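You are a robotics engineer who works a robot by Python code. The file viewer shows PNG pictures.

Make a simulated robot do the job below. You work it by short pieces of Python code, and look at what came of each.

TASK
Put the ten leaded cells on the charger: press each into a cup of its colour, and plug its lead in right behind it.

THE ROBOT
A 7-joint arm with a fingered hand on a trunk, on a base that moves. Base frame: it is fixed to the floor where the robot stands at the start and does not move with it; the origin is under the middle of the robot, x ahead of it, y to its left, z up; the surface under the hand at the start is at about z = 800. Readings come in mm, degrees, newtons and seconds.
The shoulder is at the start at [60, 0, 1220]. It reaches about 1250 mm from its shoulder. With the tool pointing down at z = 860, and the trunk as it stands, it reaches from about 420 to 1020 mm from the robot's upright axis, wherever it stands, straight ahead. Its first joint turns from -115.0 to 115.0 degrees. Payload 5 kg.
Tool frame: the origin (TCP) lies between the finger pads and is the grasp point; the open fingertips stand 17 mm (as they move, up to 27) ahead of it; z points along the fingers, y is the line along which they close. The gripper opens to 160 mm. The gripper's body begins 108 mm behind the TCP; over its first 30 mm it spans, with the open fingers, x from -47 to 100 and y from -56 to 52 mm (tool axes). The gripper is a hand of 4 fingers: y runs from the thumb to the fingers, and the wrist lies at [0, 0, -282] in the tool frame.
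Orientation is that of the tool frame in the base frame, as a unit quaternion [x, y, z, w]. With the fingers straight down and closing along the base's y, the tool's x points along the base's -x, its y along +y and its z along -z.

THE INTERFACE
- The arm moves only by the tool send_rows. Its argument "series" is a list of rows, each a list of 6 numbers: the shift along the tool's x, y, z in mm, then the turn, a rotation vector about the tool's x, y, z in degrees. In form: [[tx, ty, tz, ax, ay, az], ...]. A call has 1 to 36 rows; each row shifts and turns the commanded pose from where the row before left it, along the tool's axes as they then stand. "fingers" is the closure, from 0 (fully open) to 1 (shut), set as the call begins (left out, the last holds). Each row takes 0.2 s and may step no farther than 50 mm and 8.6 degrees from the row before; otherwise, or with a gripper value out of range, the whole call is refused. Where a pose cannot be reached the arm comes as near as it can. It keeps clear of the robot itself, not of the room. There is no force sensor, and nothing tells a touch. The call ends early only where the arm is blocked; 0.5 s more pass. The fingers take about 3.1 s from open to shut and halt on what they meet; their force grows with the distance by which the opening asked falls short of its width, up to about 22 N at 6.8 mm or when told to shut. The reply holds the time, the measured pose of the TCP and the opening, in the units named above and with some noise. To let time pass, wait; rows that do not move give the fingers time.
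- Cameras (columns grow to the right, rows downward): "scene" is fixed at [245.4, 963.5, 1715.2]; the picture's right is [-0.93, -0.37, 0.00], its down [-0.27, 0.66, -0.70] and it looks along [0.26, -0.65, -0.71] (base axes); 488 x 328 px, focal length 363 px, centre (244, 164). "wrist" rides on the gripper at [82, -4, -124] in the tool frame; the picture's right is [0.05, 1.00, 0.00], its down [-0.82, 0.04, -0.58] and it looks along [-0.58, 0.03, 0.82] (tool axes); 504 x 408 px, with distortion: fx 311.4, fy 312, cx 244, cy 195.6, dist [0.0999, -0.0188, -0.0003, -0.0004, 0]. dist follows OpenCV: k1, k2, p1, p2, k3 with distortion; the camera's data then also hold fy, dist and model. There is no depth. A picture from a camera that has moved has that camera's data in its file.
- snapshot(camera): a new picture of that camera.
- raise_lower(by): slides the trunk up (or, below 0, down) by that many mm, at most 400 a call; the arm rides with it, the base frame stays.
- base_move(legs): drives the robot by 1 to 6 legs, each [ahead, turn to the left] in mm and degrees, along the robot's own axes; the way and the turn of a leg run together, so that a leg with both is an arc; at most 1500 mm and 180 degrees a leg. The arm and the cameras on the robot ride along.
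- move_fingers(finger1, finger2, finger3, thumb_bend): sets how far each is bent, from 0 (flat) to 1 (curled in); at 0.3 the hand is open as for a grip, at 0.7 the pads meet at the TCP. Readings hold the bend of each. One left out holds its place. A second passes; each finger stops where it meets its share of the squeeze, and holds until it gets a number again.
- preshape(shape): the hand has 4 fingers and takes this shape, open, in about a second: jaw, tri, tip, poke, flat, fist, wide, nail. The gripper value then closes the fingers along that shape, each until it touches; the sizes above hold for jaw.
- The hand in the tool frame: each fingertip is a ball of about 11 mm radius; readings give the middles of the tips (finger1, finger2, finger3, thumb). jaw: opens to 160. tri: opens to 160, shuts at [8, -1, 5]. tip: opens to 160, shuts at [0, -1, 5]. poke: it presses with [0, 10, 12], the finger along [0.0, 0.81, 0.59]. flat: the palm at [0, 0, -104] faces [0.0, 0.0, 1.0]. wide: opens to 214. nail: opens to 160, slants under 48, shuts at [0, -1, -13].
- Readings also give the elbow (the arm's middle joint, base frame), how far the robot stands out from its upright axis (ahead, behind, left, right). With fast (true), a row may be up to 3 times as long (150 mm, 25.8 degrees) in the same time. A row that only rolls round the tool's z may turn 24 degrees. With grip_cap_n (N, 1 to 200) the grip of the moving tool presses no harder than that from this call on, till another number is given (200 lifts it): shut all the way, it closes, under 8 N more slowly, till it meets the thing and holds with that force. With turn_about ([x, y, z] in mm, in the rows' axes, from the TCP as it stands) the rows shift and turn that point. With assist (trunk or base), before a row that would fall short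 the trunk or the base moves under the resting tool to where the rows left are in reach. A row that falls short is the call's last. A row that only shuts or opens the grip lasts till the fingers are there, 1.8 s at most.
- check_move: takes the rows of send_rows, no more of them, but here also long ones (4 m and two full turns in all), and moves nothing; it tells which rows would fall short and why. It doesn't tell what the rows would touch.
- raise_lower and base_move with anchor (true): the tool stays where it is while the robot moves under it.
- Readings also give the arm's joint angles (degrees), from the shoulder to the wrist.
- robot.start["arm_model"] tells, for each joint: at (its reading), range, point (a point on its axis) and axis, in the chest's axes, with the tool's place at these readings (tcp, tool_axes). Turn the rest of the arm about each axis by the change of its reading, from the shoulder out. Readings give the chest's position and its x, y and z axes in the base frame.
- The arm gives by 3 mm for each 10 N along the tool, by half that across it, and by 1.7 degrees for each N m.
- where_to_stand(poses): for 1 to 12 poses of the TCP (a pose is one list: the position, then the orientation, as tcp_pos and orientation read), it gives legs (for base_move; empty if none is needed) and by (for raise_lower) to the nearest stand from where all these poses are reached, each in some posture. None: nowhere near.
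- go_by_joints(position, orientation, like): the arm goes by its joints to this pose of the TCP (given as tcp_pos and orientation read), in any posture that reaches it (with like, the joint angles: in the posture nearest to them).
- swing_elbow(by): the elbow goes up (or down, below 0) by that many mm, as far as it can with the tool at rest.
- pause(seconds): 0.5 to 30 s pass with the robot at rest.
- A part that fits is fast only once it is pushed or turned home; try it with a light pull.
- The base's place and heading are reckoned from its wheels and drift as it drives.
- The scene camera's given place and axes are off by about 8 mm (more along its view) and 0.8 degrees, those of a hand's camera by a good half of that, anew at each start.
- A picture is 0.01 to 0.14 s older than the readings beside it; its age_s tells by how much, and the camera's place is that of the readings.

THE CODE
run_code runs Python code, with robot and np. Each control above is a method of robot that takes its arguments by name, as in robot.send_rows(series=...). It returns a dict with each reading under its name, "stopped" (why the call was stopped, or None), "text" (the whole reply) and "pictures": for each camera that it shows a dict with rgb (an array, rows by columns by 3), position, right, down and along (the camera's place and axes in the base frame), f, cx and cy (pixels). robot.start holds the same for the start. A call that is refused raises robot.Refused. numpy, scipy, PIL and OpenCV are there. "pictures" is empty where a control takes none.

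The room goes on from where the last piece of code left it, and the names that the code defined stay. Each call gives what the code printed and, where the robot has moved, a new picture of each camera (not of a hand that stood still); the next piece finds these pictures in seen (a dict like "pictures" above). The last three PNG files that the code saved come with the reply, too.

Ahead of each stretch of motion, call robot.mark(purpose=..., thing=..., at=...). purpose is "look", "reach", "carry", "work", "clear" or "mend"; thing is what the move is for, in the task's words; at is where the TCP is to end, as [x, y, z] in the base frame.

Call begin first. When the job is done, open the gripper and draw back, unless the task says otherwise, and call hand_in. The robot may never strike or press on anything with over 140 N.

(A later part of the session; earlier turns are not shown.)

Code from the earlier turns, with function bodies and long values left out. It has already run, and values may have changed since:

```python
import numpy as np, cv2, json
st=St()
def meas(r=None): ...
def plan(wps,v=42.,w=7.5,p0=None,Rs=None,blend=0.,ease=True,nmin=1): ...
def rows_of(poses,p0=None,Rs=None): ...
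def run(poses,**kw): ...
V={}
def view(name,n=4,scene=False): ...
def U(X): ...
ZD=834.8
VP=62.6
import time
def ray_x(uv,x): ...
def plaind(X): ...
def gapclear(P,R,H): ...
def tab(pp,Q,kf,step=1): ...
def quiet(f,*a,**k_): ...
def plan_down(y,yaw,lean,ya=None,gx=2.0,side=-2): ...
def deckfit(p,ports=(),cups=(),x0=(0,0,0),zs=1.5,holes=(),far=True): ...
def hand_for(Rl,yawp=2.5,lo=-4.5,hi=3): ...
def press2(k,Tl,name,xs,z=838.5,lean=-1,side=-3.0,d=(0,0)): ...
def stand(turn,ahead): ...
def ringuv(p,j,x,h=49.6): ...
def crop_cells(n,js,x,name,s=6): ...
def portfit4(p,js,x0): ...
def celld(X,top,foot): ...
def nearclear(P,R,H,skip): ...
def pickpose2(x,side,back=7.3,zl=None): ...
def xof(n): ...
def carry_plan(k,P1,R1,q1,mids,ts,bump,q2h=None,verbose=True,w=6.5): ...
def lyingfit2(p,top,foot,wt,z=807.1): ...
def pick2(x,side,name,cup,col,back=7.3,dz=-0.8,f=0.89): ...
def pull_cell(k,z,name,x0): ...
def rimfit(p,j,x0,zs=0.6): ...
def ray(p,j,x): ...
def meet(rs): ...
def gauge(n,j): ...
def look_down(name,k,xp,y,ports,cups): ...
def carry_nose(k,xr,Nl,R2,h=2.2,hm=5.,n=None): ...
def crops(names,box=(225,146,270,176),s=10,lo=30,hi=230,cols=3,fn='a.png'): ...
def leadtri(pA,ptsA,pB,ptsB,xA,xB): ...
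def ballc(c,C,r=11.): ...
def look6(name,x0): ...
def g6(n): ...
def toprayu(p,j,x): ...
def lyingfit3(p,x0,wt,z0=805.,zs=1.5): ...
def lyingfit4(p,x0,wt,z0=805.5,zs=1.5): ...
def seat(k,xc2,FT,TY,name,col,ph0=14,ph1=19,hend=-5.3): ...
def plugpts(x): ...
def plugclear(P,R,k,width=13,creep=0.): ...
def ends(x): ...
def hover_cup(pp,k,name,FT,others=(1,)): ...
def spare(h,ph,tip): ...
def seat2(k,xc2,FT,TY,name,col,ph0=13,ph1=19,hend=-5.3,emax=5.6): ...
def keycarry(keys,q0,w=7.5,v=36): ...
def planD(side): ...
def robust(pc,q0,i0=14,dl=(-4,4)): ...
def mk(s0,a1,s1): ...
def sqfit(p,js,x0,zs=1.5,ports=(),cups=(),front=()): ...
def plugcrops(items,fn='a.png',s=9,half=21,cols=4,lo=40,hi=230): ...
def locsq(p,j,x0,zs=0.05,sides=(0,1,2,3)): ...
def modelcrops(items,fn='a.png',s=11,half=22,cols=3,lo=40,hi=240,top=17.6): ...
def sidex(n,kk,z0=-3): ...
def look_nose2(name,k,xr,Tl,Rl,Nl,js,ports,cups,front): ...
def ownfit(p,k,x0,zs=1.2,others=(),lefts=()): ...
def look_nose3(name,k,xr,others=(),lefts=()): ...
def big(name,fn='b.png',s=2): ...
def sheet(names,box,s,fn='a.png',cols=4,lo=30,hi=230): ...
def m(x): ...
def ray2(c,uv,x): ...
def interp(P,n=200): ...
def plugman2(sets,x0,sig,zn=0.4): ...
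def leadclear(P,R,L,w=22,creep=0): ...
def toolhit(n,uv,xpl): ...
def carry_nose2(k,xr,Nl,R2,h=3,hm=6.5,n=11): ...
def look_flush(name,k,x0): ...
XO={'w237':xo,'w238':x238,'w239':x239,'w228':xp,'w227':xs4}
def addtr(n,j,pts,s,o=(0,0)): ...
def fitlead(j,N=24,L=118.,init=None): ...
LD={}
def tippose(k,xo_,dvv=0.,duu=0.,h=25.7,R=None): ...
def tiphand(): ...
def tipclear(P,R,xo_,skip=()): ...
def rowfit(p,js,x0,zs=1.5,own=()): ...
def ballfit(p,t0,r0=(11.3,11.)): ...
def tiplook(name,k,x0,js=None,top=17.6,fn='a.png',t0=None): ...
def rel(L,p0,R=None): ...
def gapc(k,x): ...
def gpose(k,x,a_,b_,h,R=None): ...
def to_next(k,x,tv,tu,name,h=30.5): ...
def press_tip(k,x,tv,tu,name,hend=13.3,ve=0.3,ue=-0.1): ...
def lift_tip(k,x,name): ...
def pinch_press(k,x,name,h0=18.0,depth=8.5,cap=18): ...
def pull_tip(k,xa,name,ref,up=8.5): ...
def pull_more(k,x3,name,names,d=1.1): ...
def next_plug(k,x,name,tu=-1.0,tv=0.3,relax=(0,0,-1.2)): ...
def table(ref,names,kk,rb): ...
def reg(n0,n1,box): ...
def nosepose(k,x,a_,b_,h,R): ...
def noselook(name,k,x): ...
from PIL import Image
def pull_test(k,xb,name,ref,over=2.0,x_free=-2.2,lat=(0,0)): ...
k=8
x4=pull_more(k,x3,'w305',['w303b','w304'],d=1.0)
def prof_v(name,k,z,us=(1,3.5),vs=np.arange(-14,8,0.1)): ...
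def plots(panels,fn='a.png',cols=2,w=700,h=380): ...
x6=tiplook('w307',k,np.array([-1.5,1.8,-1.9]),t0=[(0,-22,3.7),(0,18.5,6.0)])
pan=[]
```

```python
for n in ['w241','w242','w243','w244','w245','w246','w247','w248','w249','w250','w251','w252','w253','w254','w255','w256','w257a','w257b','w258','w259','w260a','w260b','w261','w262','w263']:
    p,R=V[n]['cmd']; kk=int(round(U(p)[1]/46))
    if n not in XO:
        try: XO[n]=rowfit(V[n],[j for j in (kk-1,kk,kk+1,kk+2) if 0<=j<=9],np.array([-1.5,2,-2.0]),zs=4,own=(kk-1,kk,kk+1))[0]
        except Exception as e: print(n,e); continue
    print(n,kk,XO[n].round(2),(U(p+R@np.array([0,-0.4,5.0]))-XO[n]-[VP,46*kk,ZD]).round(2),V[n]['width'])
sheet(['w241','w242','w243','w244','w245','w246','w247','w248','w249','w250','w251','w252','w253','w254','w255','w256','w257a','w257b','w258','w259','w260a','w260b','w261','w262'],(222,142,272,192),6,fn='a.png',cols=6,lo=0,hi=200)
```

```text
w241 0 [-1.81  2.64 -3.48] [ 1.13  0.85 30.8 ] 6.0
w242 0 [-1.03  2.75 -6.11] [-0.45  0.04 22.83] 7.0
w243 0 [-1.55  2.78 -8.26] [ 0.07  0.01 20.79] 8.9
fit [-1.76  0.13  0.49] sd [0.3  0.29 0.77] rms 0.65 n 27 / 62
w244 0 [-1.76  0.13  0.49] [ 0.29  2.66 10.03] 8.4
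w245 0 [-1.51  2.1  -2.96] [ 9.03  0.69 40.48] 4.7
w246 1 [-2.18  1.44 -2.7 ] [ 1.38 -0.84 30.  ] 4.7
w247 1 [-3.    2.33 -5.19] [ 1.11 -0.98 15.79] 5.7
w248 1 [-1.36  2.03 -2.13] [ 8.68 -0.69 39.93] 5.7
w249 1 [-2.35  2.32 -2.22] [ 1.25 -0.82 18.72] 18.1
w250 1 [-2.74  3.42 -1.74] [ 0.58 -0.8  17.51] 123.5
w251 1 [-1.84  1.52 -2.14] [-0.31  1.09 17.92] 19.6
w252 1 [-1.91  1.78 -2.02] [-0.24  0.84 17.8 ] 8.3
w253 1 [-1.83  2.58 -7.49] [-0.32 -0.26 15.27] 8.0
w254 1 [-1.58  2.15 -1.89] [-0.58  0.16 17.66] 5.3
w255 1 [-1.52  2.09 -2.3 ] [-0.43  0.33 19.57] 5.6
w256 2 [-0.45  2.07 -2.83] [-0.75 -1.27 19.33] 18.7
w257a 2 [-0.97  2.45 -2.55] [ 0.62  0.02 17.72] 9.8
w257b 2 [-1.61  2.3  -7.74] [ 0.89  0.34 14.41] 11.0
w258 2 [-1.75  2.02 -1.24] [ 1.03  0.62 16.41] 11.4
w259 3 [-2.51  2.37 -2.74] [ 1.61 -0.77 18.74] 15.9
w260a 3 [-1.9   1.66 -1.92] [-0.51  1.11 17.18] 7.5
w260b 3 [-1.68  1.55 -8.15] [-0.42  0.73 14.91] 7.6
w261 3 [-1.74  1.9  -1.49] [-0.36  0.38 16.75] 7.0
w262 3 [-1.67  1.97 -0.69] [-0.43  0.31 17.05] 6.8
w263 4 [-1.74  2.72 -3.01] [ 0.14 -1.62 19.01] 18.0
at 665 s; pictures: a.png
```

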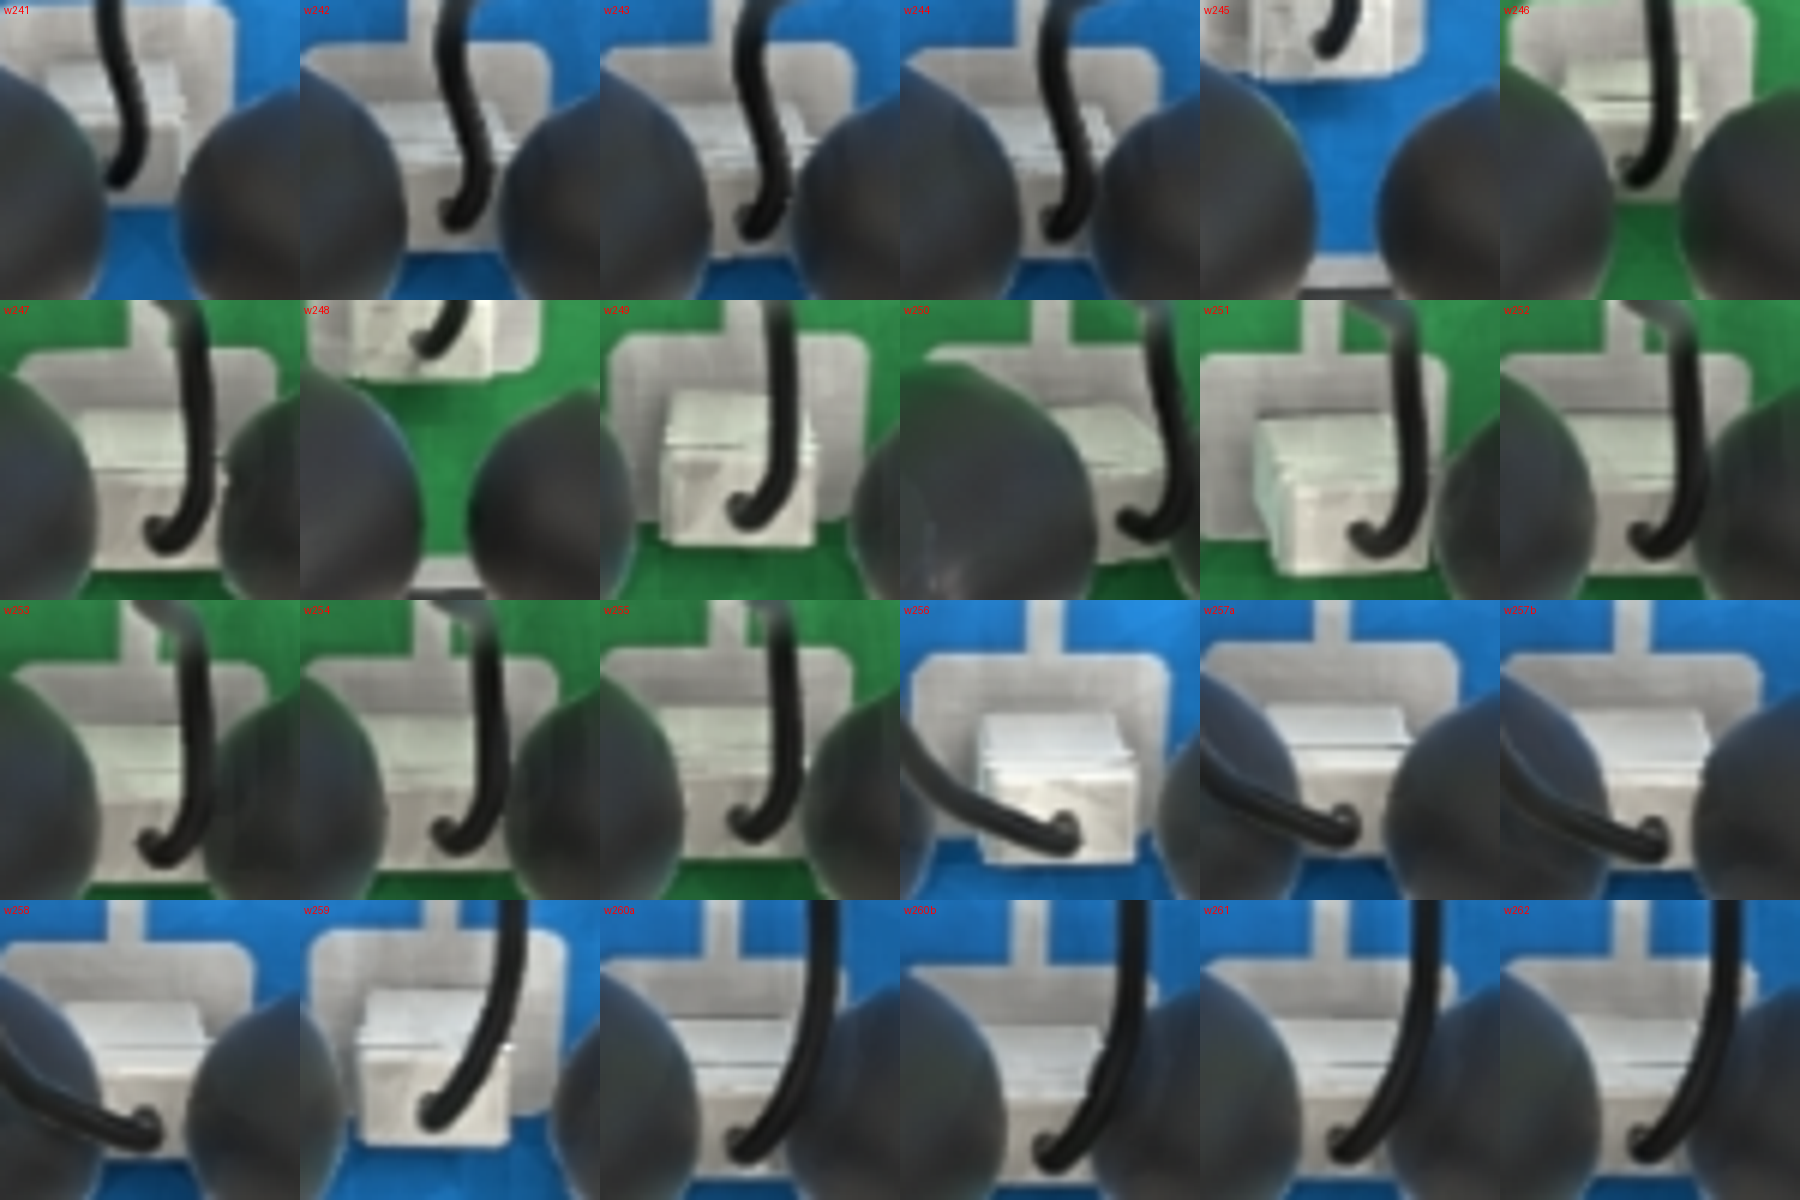

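```python
x=np.array([-1.5,2.0,-2.0])
wp=[gpose(8,x,8,0,29)+(8,),gpose(8,x,14,-1,42)+(16,),gpose(8,x,13,-8,72)+(28,),gpose(8,x,3,-50,100)+(36,)]
pp=plan(wp,blend=0.7)
for P,R in pp: print(U(P).round(0),tipclear(P,R,x,skip=(8,)))
print(robot.check_move(series=rows_of(pp))['text'])
print({n:np.round(L,0).tolist() for n,L in LD.items()})
```

```text
[ 64. 370. 861.] {'sign': 71.3, 'cells': 46.2, 'plugs': 6.5, 'lead1': 9.0}
[ 69. 370. 866.] {'sign': 69.8, 'cells': 51.0, 'plugs': 11.1}
[ 73. 369. 876.] {'sign': 70.7, 'cells': 55.7, 'plugs': 17.8}
[ 75. 365. 894.] {'sign': 77.7, 'cells': 57.9, 'plugs': 28.2}
[ 72. 352. 914.] {'sign': 89.5, 'cells': 58.5, 'plugs': 42.3}
[ 67. 330. 931.] {'sign': 102.5, 'cells': 61.3, 'plugs': 58.7}
[ 65. 320. 938.] {'sign': 107.6, 'cells': 64.0, 'plugs': 65.6}
every row is in reach
fingertips at the last pose, as now bent (base frame): [[805.0, 678.0, 968.0], [795.0, 572.0, 935.0], [861.0, 660.0, 958.0], [782.0, 535.0, 934.0]]
{3: [[63.0, -2.0, 18.0], [60.0, -1.0, 21.0], [57.0, 2.0, 23.0], [53.0, 4.0, 24.0], [50.0, 6.0, 26.0], [47.0, 8.0, 28.0], [44.0, 9.0, 32.0], [42.0, 11.0, 35.0], [39.0, 12.0, 39.0], [37.0, 13.0, 42.0], [34.0, 14.0, 45.0], [31.0, 14.0, 49.0], [28.0, 14.0, 53.0], [25.0, 14.0, 56.0], [22.0, 13.0, 59.0], [20.0, 12.0, 63.0], [17.0, 10.0, 66.0], [13.0, 9.0, 69.0], [10.0, 7.0, 70.0], [6.0, 5.0, 69.0], [4.0, 4.0, 65.0], [3.0, 3.0, 61.0], [2.0, 2.0, 57.0], [1.0, 1.0, 52.0]], 4: [[64.0, -2.0, 19.0], [62.0, 1.0, 19.0], [59.0, 4.0, 19.0], [55.0, 6.0, 19.0], [51.0, 7.0, 20.0], [48.0, 8.0, 22.0], [44.0, 9.0, 25.0], [41.0, 10.0, 28.0], [38.0, 10.0, 31.0], [35.0, 11.0, 34.0], [32.0, 11.0, 37.0], [29.0, 10.0, 41.0], [27.0, 10.0, 44.0], [24.0, 10.0, 48.0], [22.0, 10.0, 51.0], [20.0, 9.0, 55.0], [18.0, 9.0, 58.0], [15.0, 8.0, 62.0], [12.0, 6.0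, 64.0], [9.0, 5.0, 65.0], [5.0, 3.0, 64.0], [3.0, 1.0, 61.0], [2.0, 1.0, 56.0], [1.0, 0.0, 52.0]], 5: [[63.0, -3.0, 19.0], [63.0, -6.0, 22.0], [63.0, -9.0, 25.0], [62.0, -13.0, 26.0], [59.0, -16.0, 26.0], [56.0, -18.0, 24.0], [52.0, -17.0, 22.0], [48.0, -17.0, 21.0], [43.0, -15.0, 20.0], [39.0, -14.0, 21.0], [36.0, -12.0, 23.0], [32.0, -11.0, 25.0], [29.0, -10.0, 28.0], [26.0, -9.0, 31.0], [24.0, -8.0, 35.0], [21.0, -7.0, 39.0], [19.0, -7.0, 42.0], [16.0, -6.0, 46.0], [14.0, -5.0, 50.0], [12.0, -4.0, 53.0], [9.0, -3.0, 56.0], [6.0, -1.0, 59.0], [3.0, -0.0, 56.0], [2.0, -0.0, 52.0]], 6: [[63.0, -3.0, 19.0], [64.0, 1.0, 20.0], [60.0, 3.0, 19.0], [56.0, 3.0, 18.0], [52.0, 2.0, 19.0], [48.0, 1.0, 20.0], [45.0, -0.0, 22.0], [42.0, -1.0, 25.0], [39.0, -1.0, 27.0], [36.0, -2.0, 28.0], [37.0, -2.0, 30.0], [40.0, -1.0, 31.0], [43.0, 0.0, 32.0], [40.0, -0.0, 33.0], [37.0, -1.0, 35.0], [33.0, -2.0, 36.0], [30.0, -1.0, 37.0], [27.0, 0.0, 39.0], [23.0, 2.0, 41.0], [19.0, 3.0, 43.0], [15.0, 4.0, 45.0], [9.0, 4.0, 47.0], [5.0, 2.0, 49.0], [1.0, 1.0, 51.0]], 7: [[63.0, -2.0, 18.0], [61.0, -3.0, 22.0], [58.0, -5.0, 25.0], [54.0, -6.0, 27.0], [51.0, -8.0, 30.0], [48.0, -10.0, 32.0], [45.0, -11.0, 35.0], [42.0, -13.0, 39.0], [39.0, -15.0, 42.0], [37.0, -16.0, 46.0], [34.0, -17.0, 49.0], [31.0, -17.0, 53.0], [28.0, -17.0, 57.0], [24.0, -16.0, 60.0], [21.0, -15.0, 63.0], [18.0, -12.0, 66.0], [15.0, -9.0, 67.0], [12.0, -6.0, 67.0], [9.0, -2.0, 65.0], [6.0, 0.0, 62.0], [4.0, 2.0, 58.0], [2.0, 2.0, 53.0], [1.0, 2.0, 49.0], [1.0, 0.0, 53.0]], 8: [[63.0, -0.0, 19.0], [62.0, -1.0, 23.0], [60.0, -1.0, 27.0], [57.0, -1.0, 31.0], [55.0, -1.0, 35.0], [52.0, 0.0, 38.0], [50.0, 1.0, 42.0], [48.0, 3.0, 46.0], [45.0, 4.0, 49.0], [42.0, 6.0, 53.0], [40.0, 7.0, 56.0], [37.0, 8.0, 59.0], [33.0, 8.0, 62.0],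 [29.0, 8.0, 65.0], [26.0, 8.0, 67.0], [22.0, 7.0, 69.0], [18.0, 5.0, 71.0], [13.0, 4.0, 71.0], [9.0, 3.0, 71.0], [6.0, 2.0, 68.0], [3.0, 1.0, 65.0], [2.0, 0.0, 60.0], [2.0, 0.0, 56.0], [1.0, -0.0, 51.0]], 9: [[63.0, 0.0, 18.0], [62.0, 0.0, 23.0], [62.0, 1.0, 28.0], [61.0, 2.0, 32.0], [59.0, 3.0, 37.0], [57.0, 4.0, 41.0], [55.0, 5.0, 45.0], [52.0, 6.0, 49.0], [49.0, 6.0, 53.0], [46.0, 7.0, 56.0], [43.0, 8.0, 59.0], [39.0, 8.0, 63.0], [35.0, 8.0, 65.0], [31.0, 7.0, 68.0], [27.0, 6.0, 70.0], [23.0, 5.0, 72.0], [19.0, 4.0, 73.0], [14.0, 3.0, 73.0], [10.0, 2.0, 72.0], [6.0, 1.0, 69.0], [4.0, 1.0, 65.0], [2.0, 0.0, 61.0], [1.0, 0.0, 56.0], [1.0, -0.0, 51.0]]}
at 665 s; pictures: scene, wrist
```

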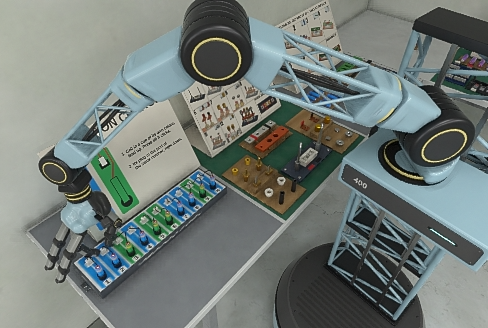

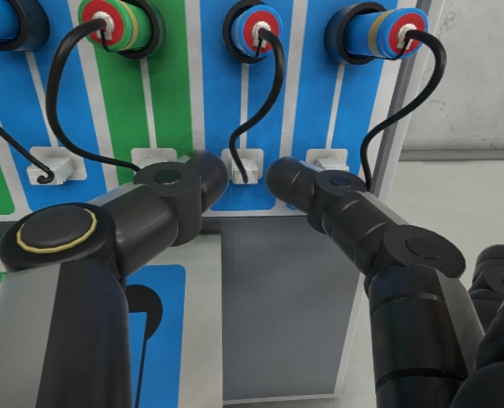

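```python
robot.mark(purpose='clear',thing='plug in port 2',at=[float(v) for v in pp[-1][0]])
run(pp); time.sleep(0.4)
p=view('w308',n=10)
Image.fromarray(np.clip(p['rgb'],0,255).astype(np.uint8)).resize((1512,1224),Image.LANCZOS).save('b.png')
xo8,cu=rowfit(p,[4,5,6,7,8,9],np.array([-1.5,2,-2.0]),zs=3,own=(4,5,6,7,8,9)); XO['w308']=xo8
modelcrops([('w308',j,xo8,True) for j in (4,5,6,7,8,9)],s=15,half=16)
```

```text
t 666.9 stop None tcp [788.6 553.4 939.4] err [-1.09  1.34  1.65] rot err [-0.19 -0.02 -0.12] w 17.6 J [37.9, 50.6, -7.9, 83.5, 19.3, 52.0, -61.7]
fit [-0.65  2.88 -2.42] sd [0.07 0.05 0.19] rms 0.27 n 117 / 124
at 667 s; pictures: scene, wrist, b.png, a.png
```

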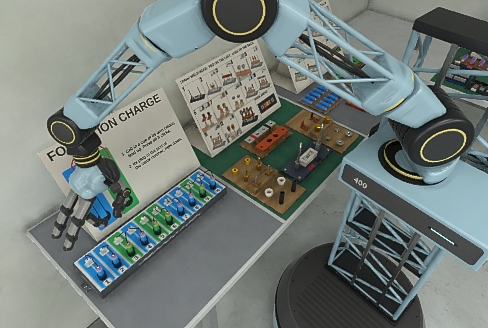

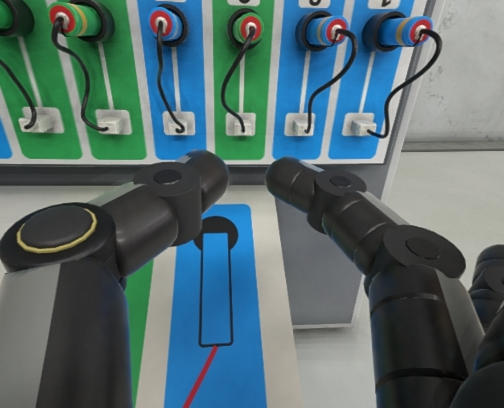

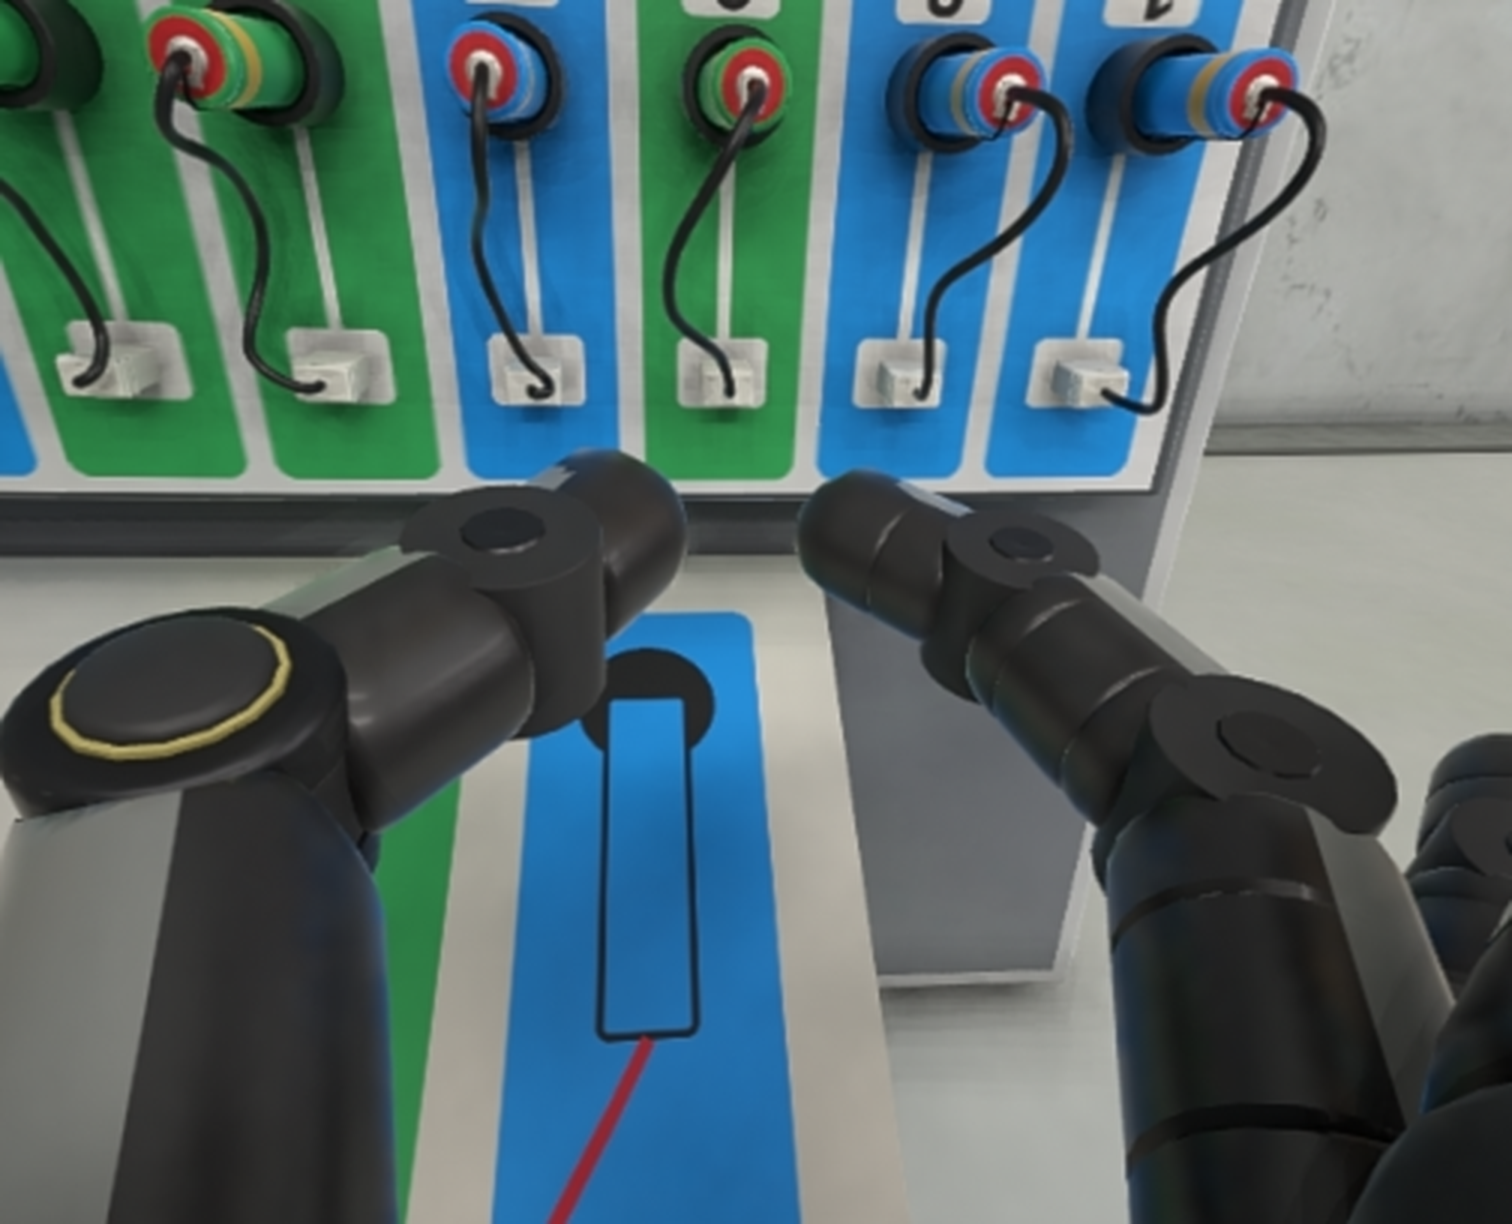

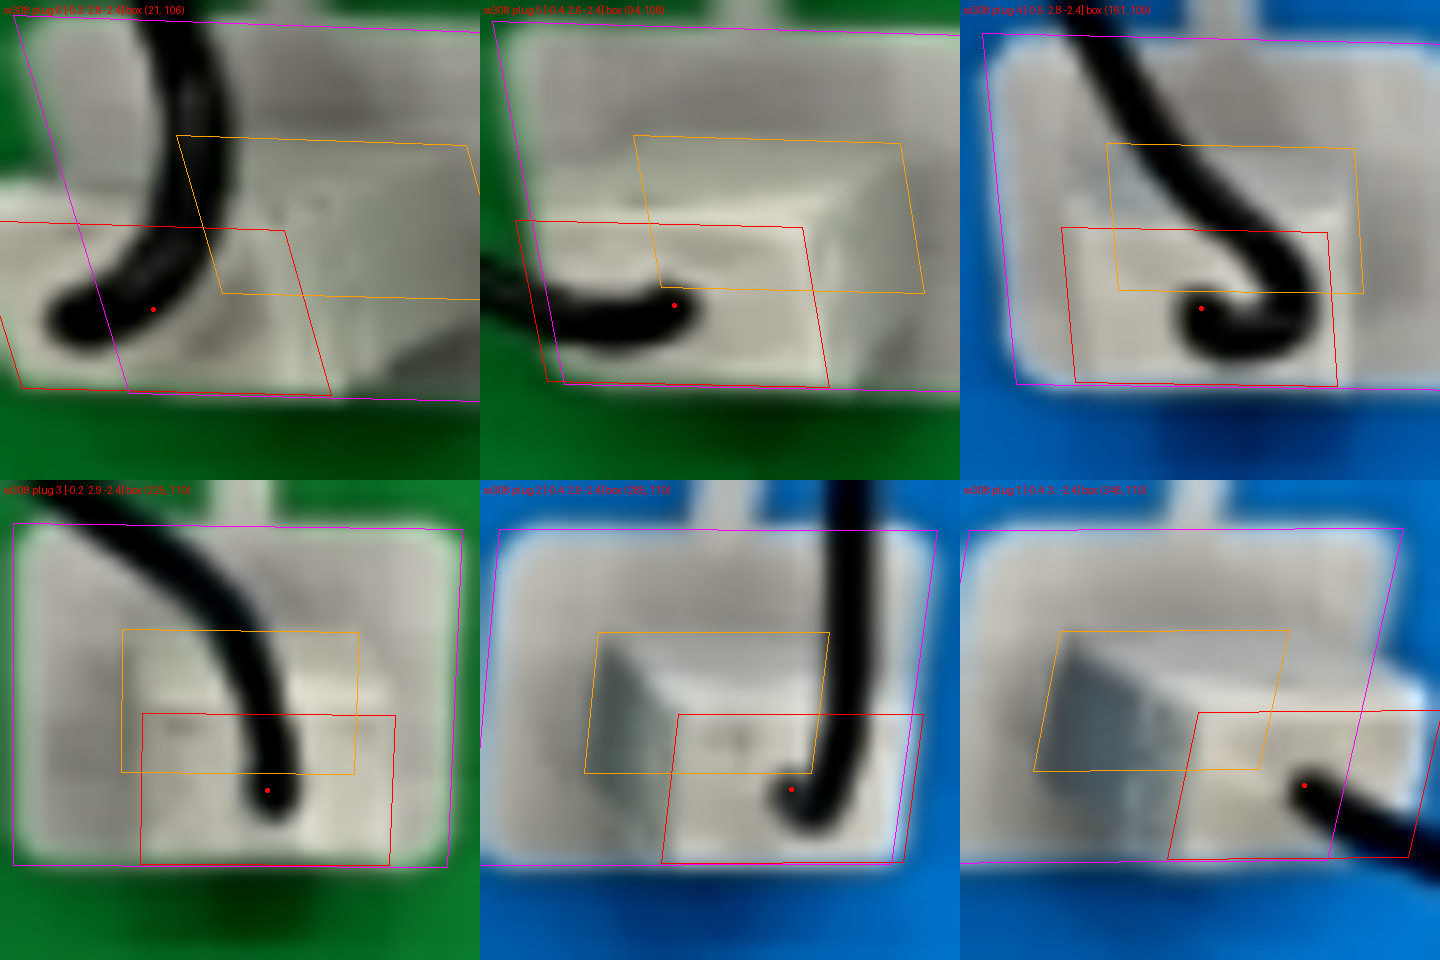

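```python
k=2; x=np.array([-1.3,2.2,-2.3])
wp=[gpose(k,x,3,70,100)+(42,),gpose(k,x,12,12,78)+(32,),gpose(k,x,14,-0.6,45)+(18,)]
pp=plan(wp,blend=0.8)
print([min(tipclear(P,R,x).values()) for P,R in pp])
assert 'every row is in reach' in robot.check_move(series=rows_of(pp))['text']
robot.mark(purpose='reach',thing='plug in port 8, to check it by a light pull',at=[float(v) for v in gpose(k,x,0.3,-0.6,18.6)[0]])
run(pp); time.sleep(0.4)
p=view('w309',n=10)
Image.fromarray(np.clip(p['rgb'],0,255).astype(np.uint8)).resize((1512,1224),Image.LANCZOS).save('b.png')
xo8,cu=rowfit(p,[0,1,2,3,4],x,zs=3,own=(0,1,2,3,4)); XO['w309']=xo8
modelcrops([('w309',j,xo8,True) for j in (0,1,2,3,4)],s=12,half=22)
```

```text
[63.3, 63.7, 64.0, 63.7, 58.1, 47.5, 33.8, 18.7, 13.4]
t 669.1 stop None tcp [729.  332.7 885.5] err [-1.04 -0.67  3.05] rot err [-0.17  0.09 -0.11] w 17.6 J [53.7, 46.1, -6.7, 103.2, 19.8, 39.2, -80.7]
fit [-0.33  4.03 -2.63] sd [0.06 0.05 0.18] rms 0.25 n 95 / 106
at 669 s; pictures: scene, wrist, b.png, a.png
```

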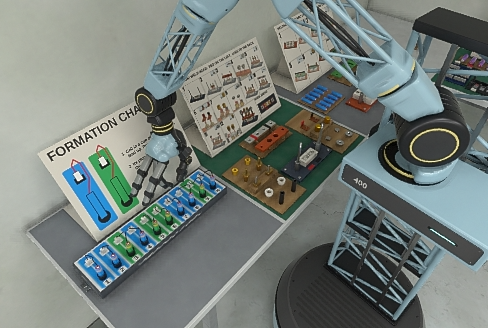

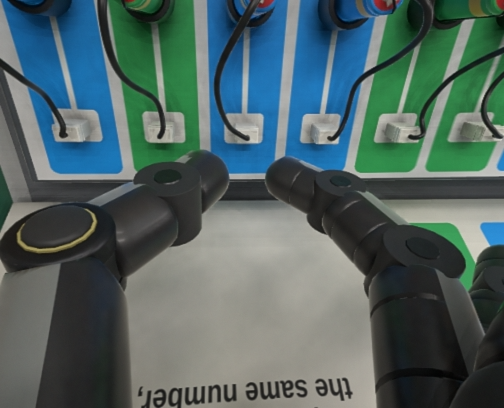

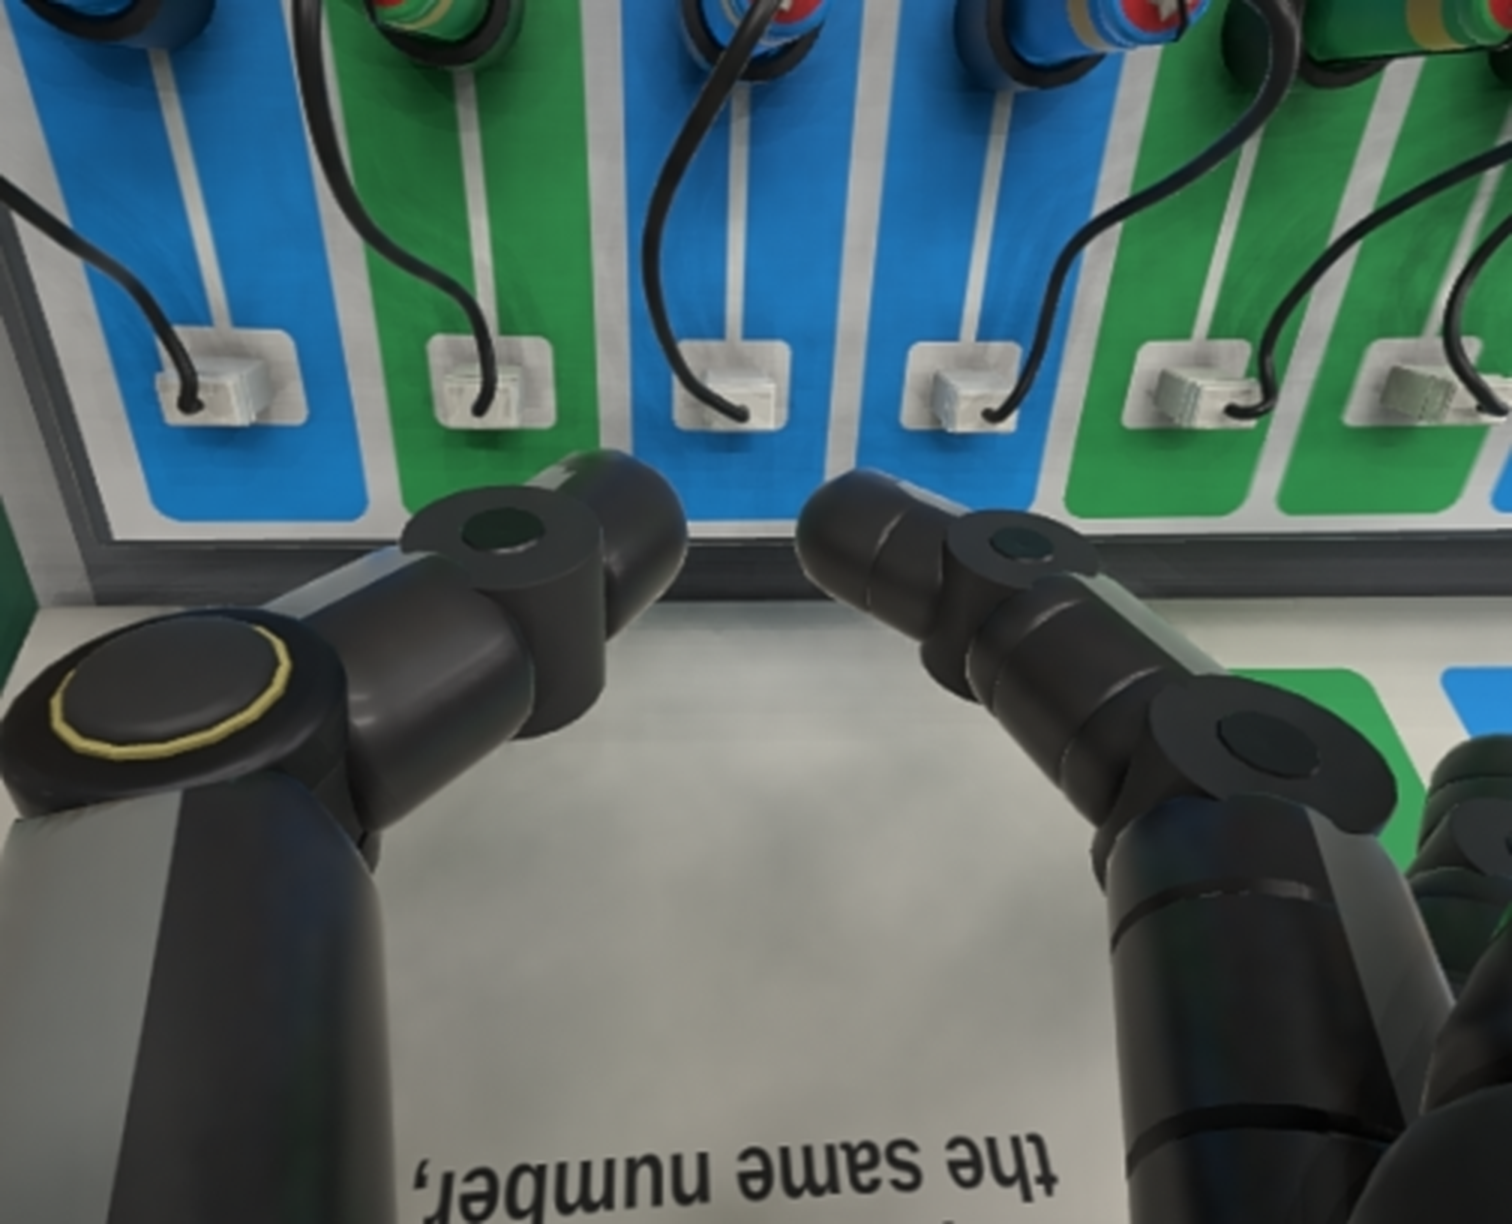

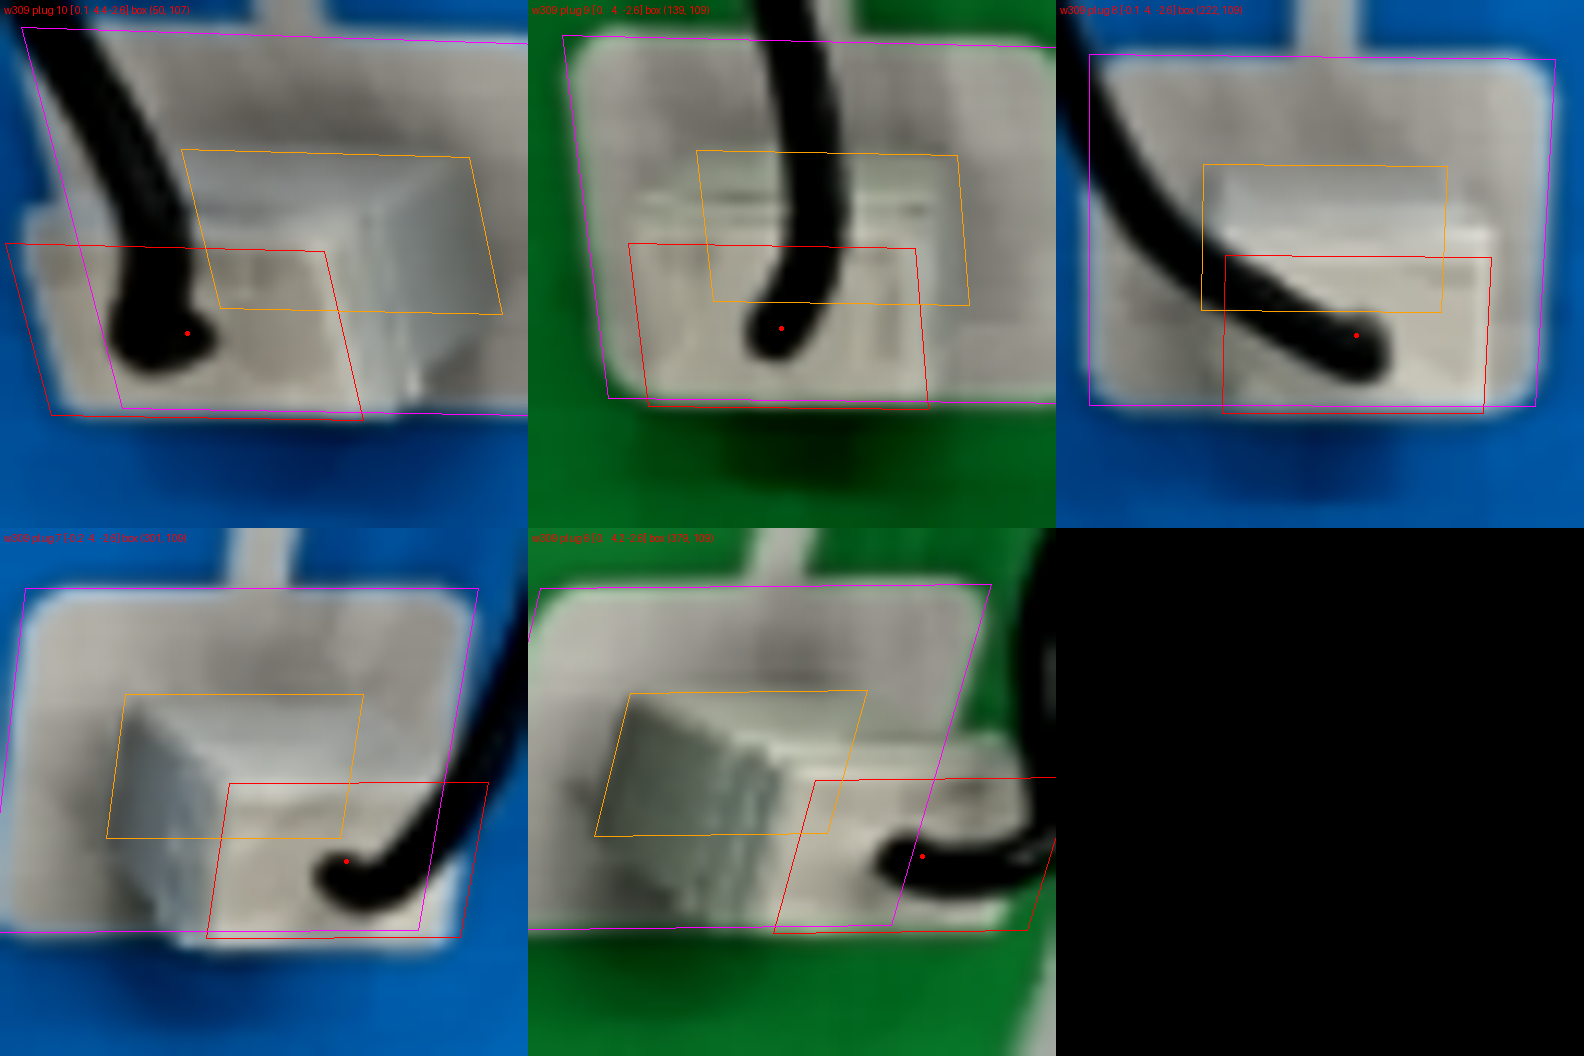

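```python
pan=[]
for kk,ns,us,ut in [(4,['w263','w264a','w264b','w265','w266','w267','w268'],(-3,0),(-2.5,-1.5)),(4,['w267','w268','w269','w270','w273','w274'],(-3,0),(-2.5,-1.5)),(5,['w275','w276b','w277','w278b','w279','w280','w284'],(-1,2),(-2.5,-1.5)),(1,['w249','w251','w252','w253','w254','w255','w309'],(-3,0),(-2.5,-1.5)),(2,['w256','w257a','w257b','w258','w309'],(-1,2),(1.8,2.8))]:
    pan.append([(n,)+prof_v(n,kk,0,us=us,vs=np.arange(-12,1,0.1)) for n in ns])
    pan.append([(n,)+prof_v(n,kk,17.6,us=ut,vs=np.arange(-6,8,0.1)) for n in ns])
plots(pan,'a.png',h=300)
for n in ['w263','w264a','w264b','w265','w266','w267','w268']:
    p,R=V[n]['cmd']; kk=4; print(n,kk,XO[n].round(2),(U(p+R@np.array([0,-0.4,5.0]))-XO[n]-[VP,46*kk,ZD]).round(2),V[n]['width'])
```

```text
w263 4 [-1.74  2.72 -3.01] [ 0.14 -1.62 19.01] 18.0
w264a 4 [-1.46  2.34 -2.49] [-0.18  0.78 17.48] 6.5
w264b 4 [-1.34  1.97 -8.61] [-0.2   0.86 15.1 ] 6.9
w265 4 [-1.37  1.99 -2.03] [-0.16  0.85 17.51] 6.2
w266 4 [-1.38  1.61 -2.  ] [-0.16  1.22 18.59] 6.2
w267 4 [-1.9   1.88 -9.24] [-0.33  0.36 15.43] 6.5
w268 4 [-2.01  1.81 -2.21] [-0.22  0.42 16.89] 6.1
at 669 s; pictures: a.png
```

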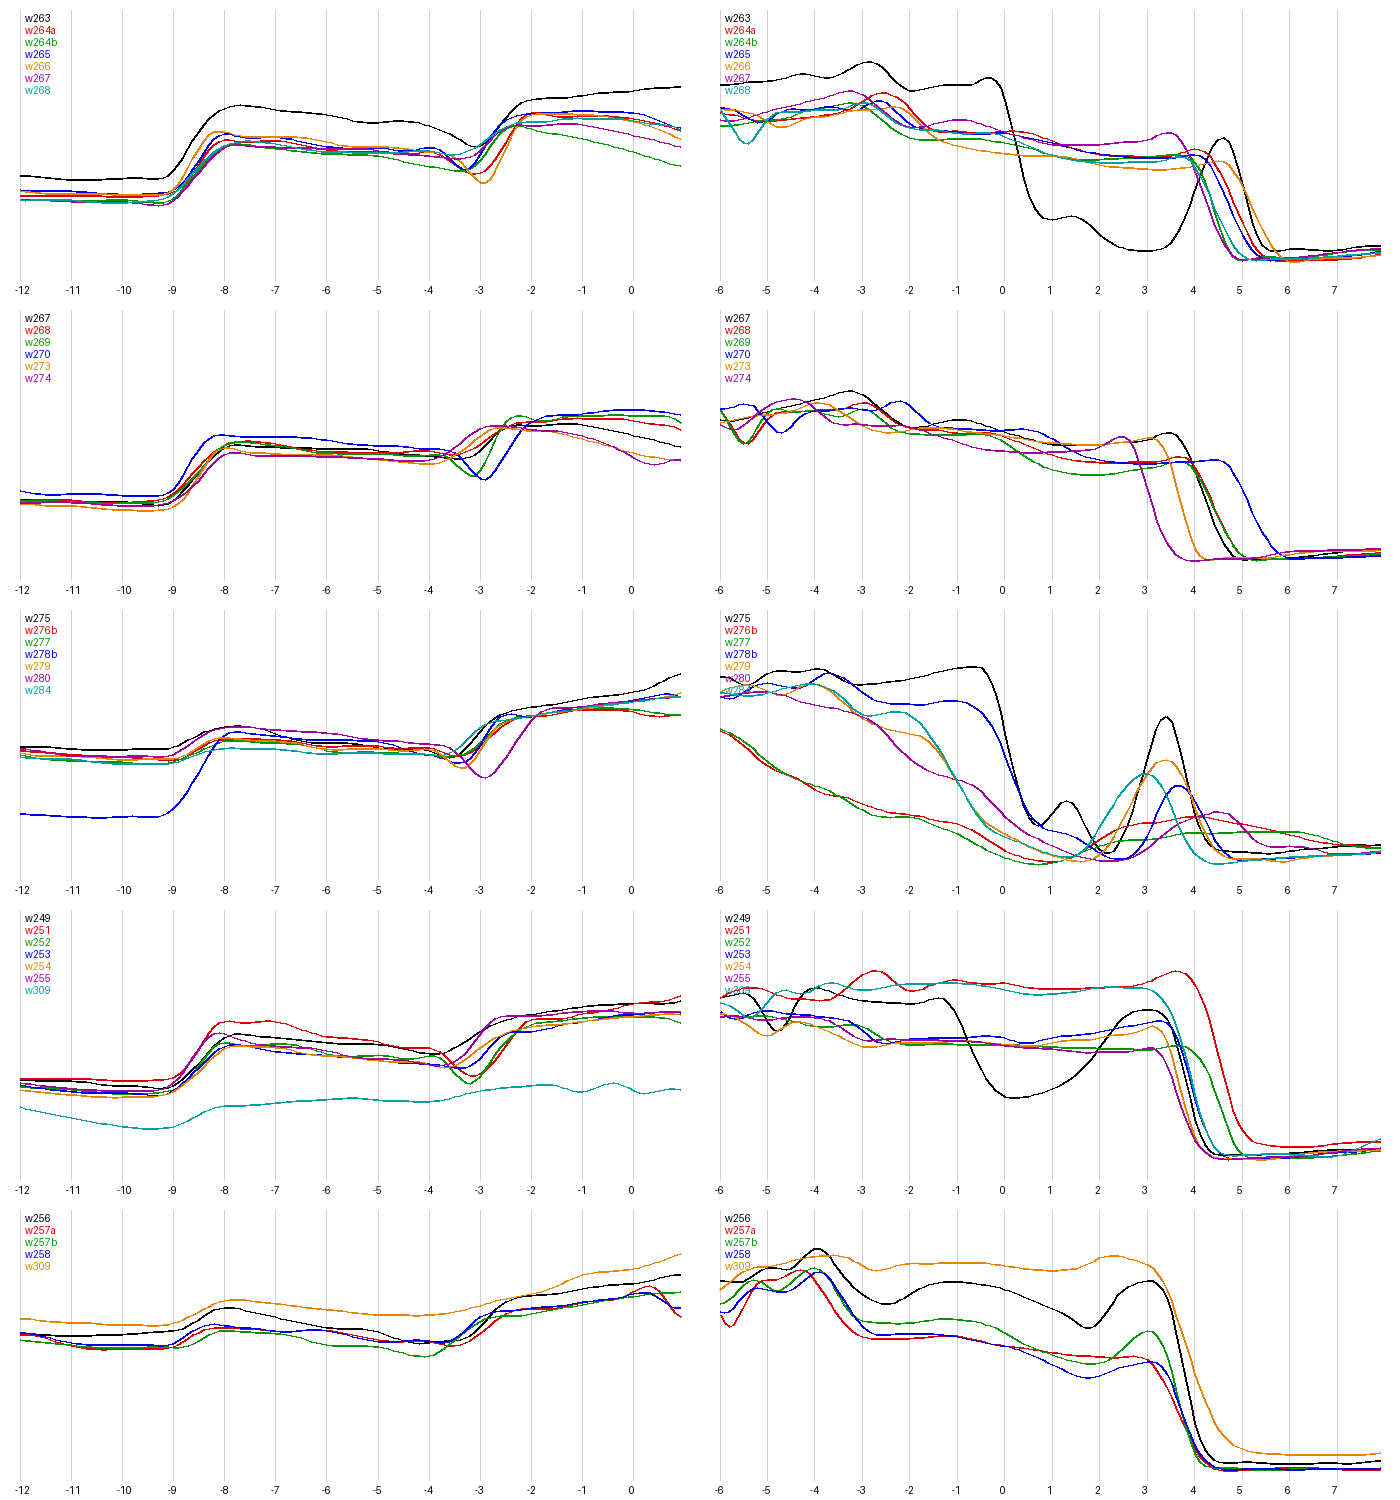

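```python
x=np.array([-0.8,3.2,-2.6])
wp=[gpose(k,x,10,0,29)+(10,),gpose(k,x,6,0,22)+(7,),gpose(k,x,0.0,0,18.0)+(5,)]
pp=plan(wp,blend=0.7)
run(pp); time.sleep(0.5)
xk=tiplook('w310',k,x,t0=[(0,-22,3.7),(0,19,6.0)]); print('gap centre rel port',gapc(k,xk),st.last['fingertips'])
```

```text
t 670.5 stop None tcp [718.1 341.  855.2] err [0.39 1.92 0.05] rot err [-0.08 -0.04 -0.11] w 17.6 J [53.7, 48.0, -5.7, 104.4, 20.5, 35.8, -81.0]
fit [-0.78  2.05 -1.7 ] sd [0.07 0.05 0.15] rms 0.38 n 80 / 88
balls tool [[-21.4, 3.4, 12.8], [18.9, 6.2, 10.4]] gap 17.1 centre y -0.0 rel port [[-0.4, -19.9, 17.3], [0.3, 20.5, 17.3]] [[0.0, -21.3, 4.1], [0.1, 19.1, 6.4]]
gap centre rel port [-0.02  1.15 17.1 ] [[29.8, 122.5, -15.2], [0.1, 19.1, 6.4], [-31.0, 125.3, -14.5], [0.0, -21.3, 4.1]]
at 671 s; pictures: scene, wrist, a.png
```

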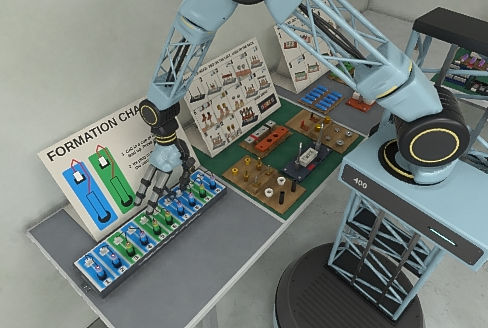

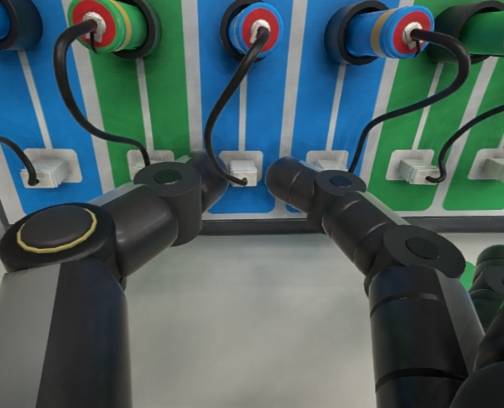

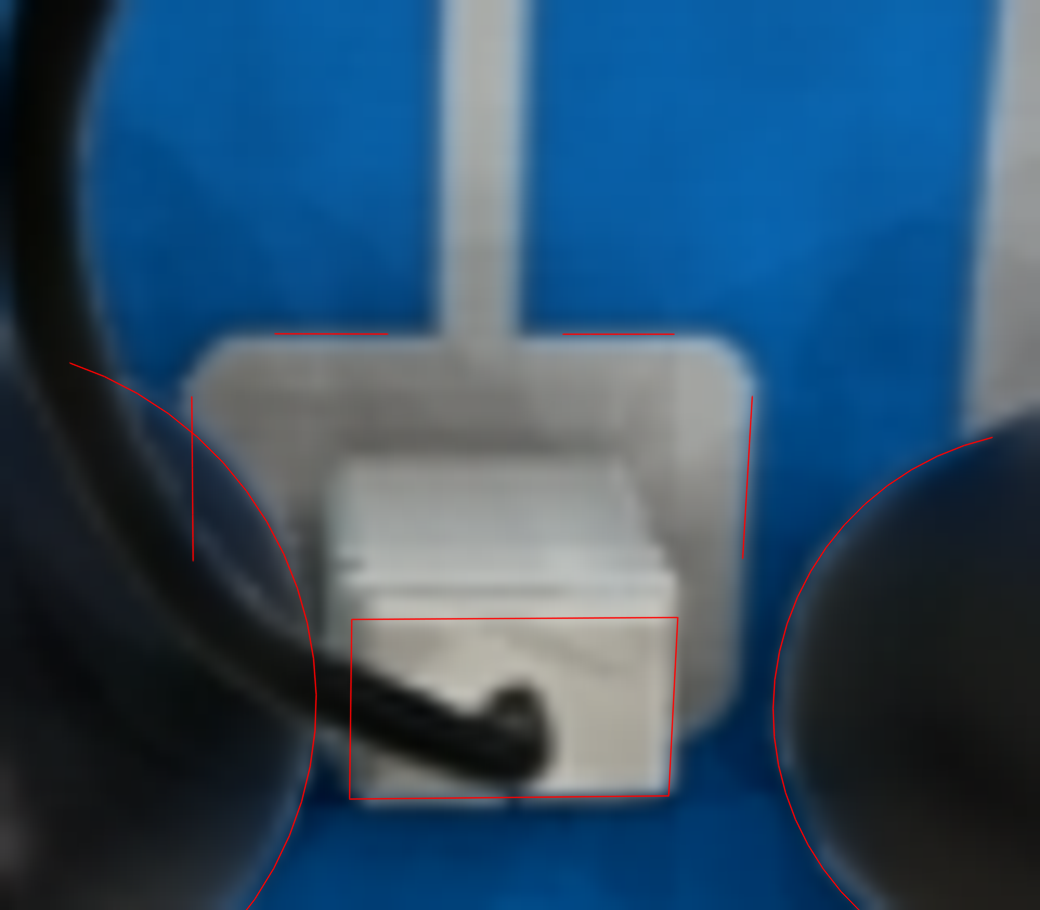

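```python
def pinch(k,xk,name,a=-0.3,b=0.2,h=16.8):
    P0,R0=gpose(k,xk,a,b,h)
    run([(P0,R0)]*4,fingers=1.0,grip_cap_n=18); w0=st.last['width']
    xa=tiplook(name,k,xk,t0=[(0,-17.5,3.6),(0,14,6.1)]); g=gapc(k,xa); print('pinched',g,w0,'reading err',U(meas()[0])-U(st.p))
    return xa
def profs(k,ns,us=(-1,2),ut=(1.8,2.8),fn='c.png'):
    plots([[(n,)+prof_v(n,k,0,us=us,vs=np.arange(-12,1,0.1)) for n in ns],[(n,)+prof_v(n,k,17.6,us=ut,vs=np.arange(-6,8,0.1)) for n in ns]],fn)
xa=pinch(k,xk,'w311')
profs(k,['w310','w311'])
```

```text
t 671.8 stop None tcp [717.5 340.7 856.3] err [0.36 2.43 1.45] rot err [-0.17  0.09 -0.11] w 8.5 J [53.7, 48.0, -5.7, 104.5, 20.5, 35.8, -81.0]
fit [-0.59  1.81 -0.91] sd [0.07 0.06 0.15] rms 0.29 n 72 / 88
balls tool [[-16.7, 3.0, 12.9], [13.3, 5.6, 10.7]] gap 6.4 centre y -0.6 rel port [[-0.6, -16.0, 16.8], [-0.2, 14.1, 16.3]] [[0.5, -16.3, 2.2], [-0.4, 12.7, 5.7]]
pinched [-0.49  0.43 16.01] 8.5 reading err [-0.42  2.43  1.45]
at 672 s; pictures: scene, wrist, a.png, c.png
```

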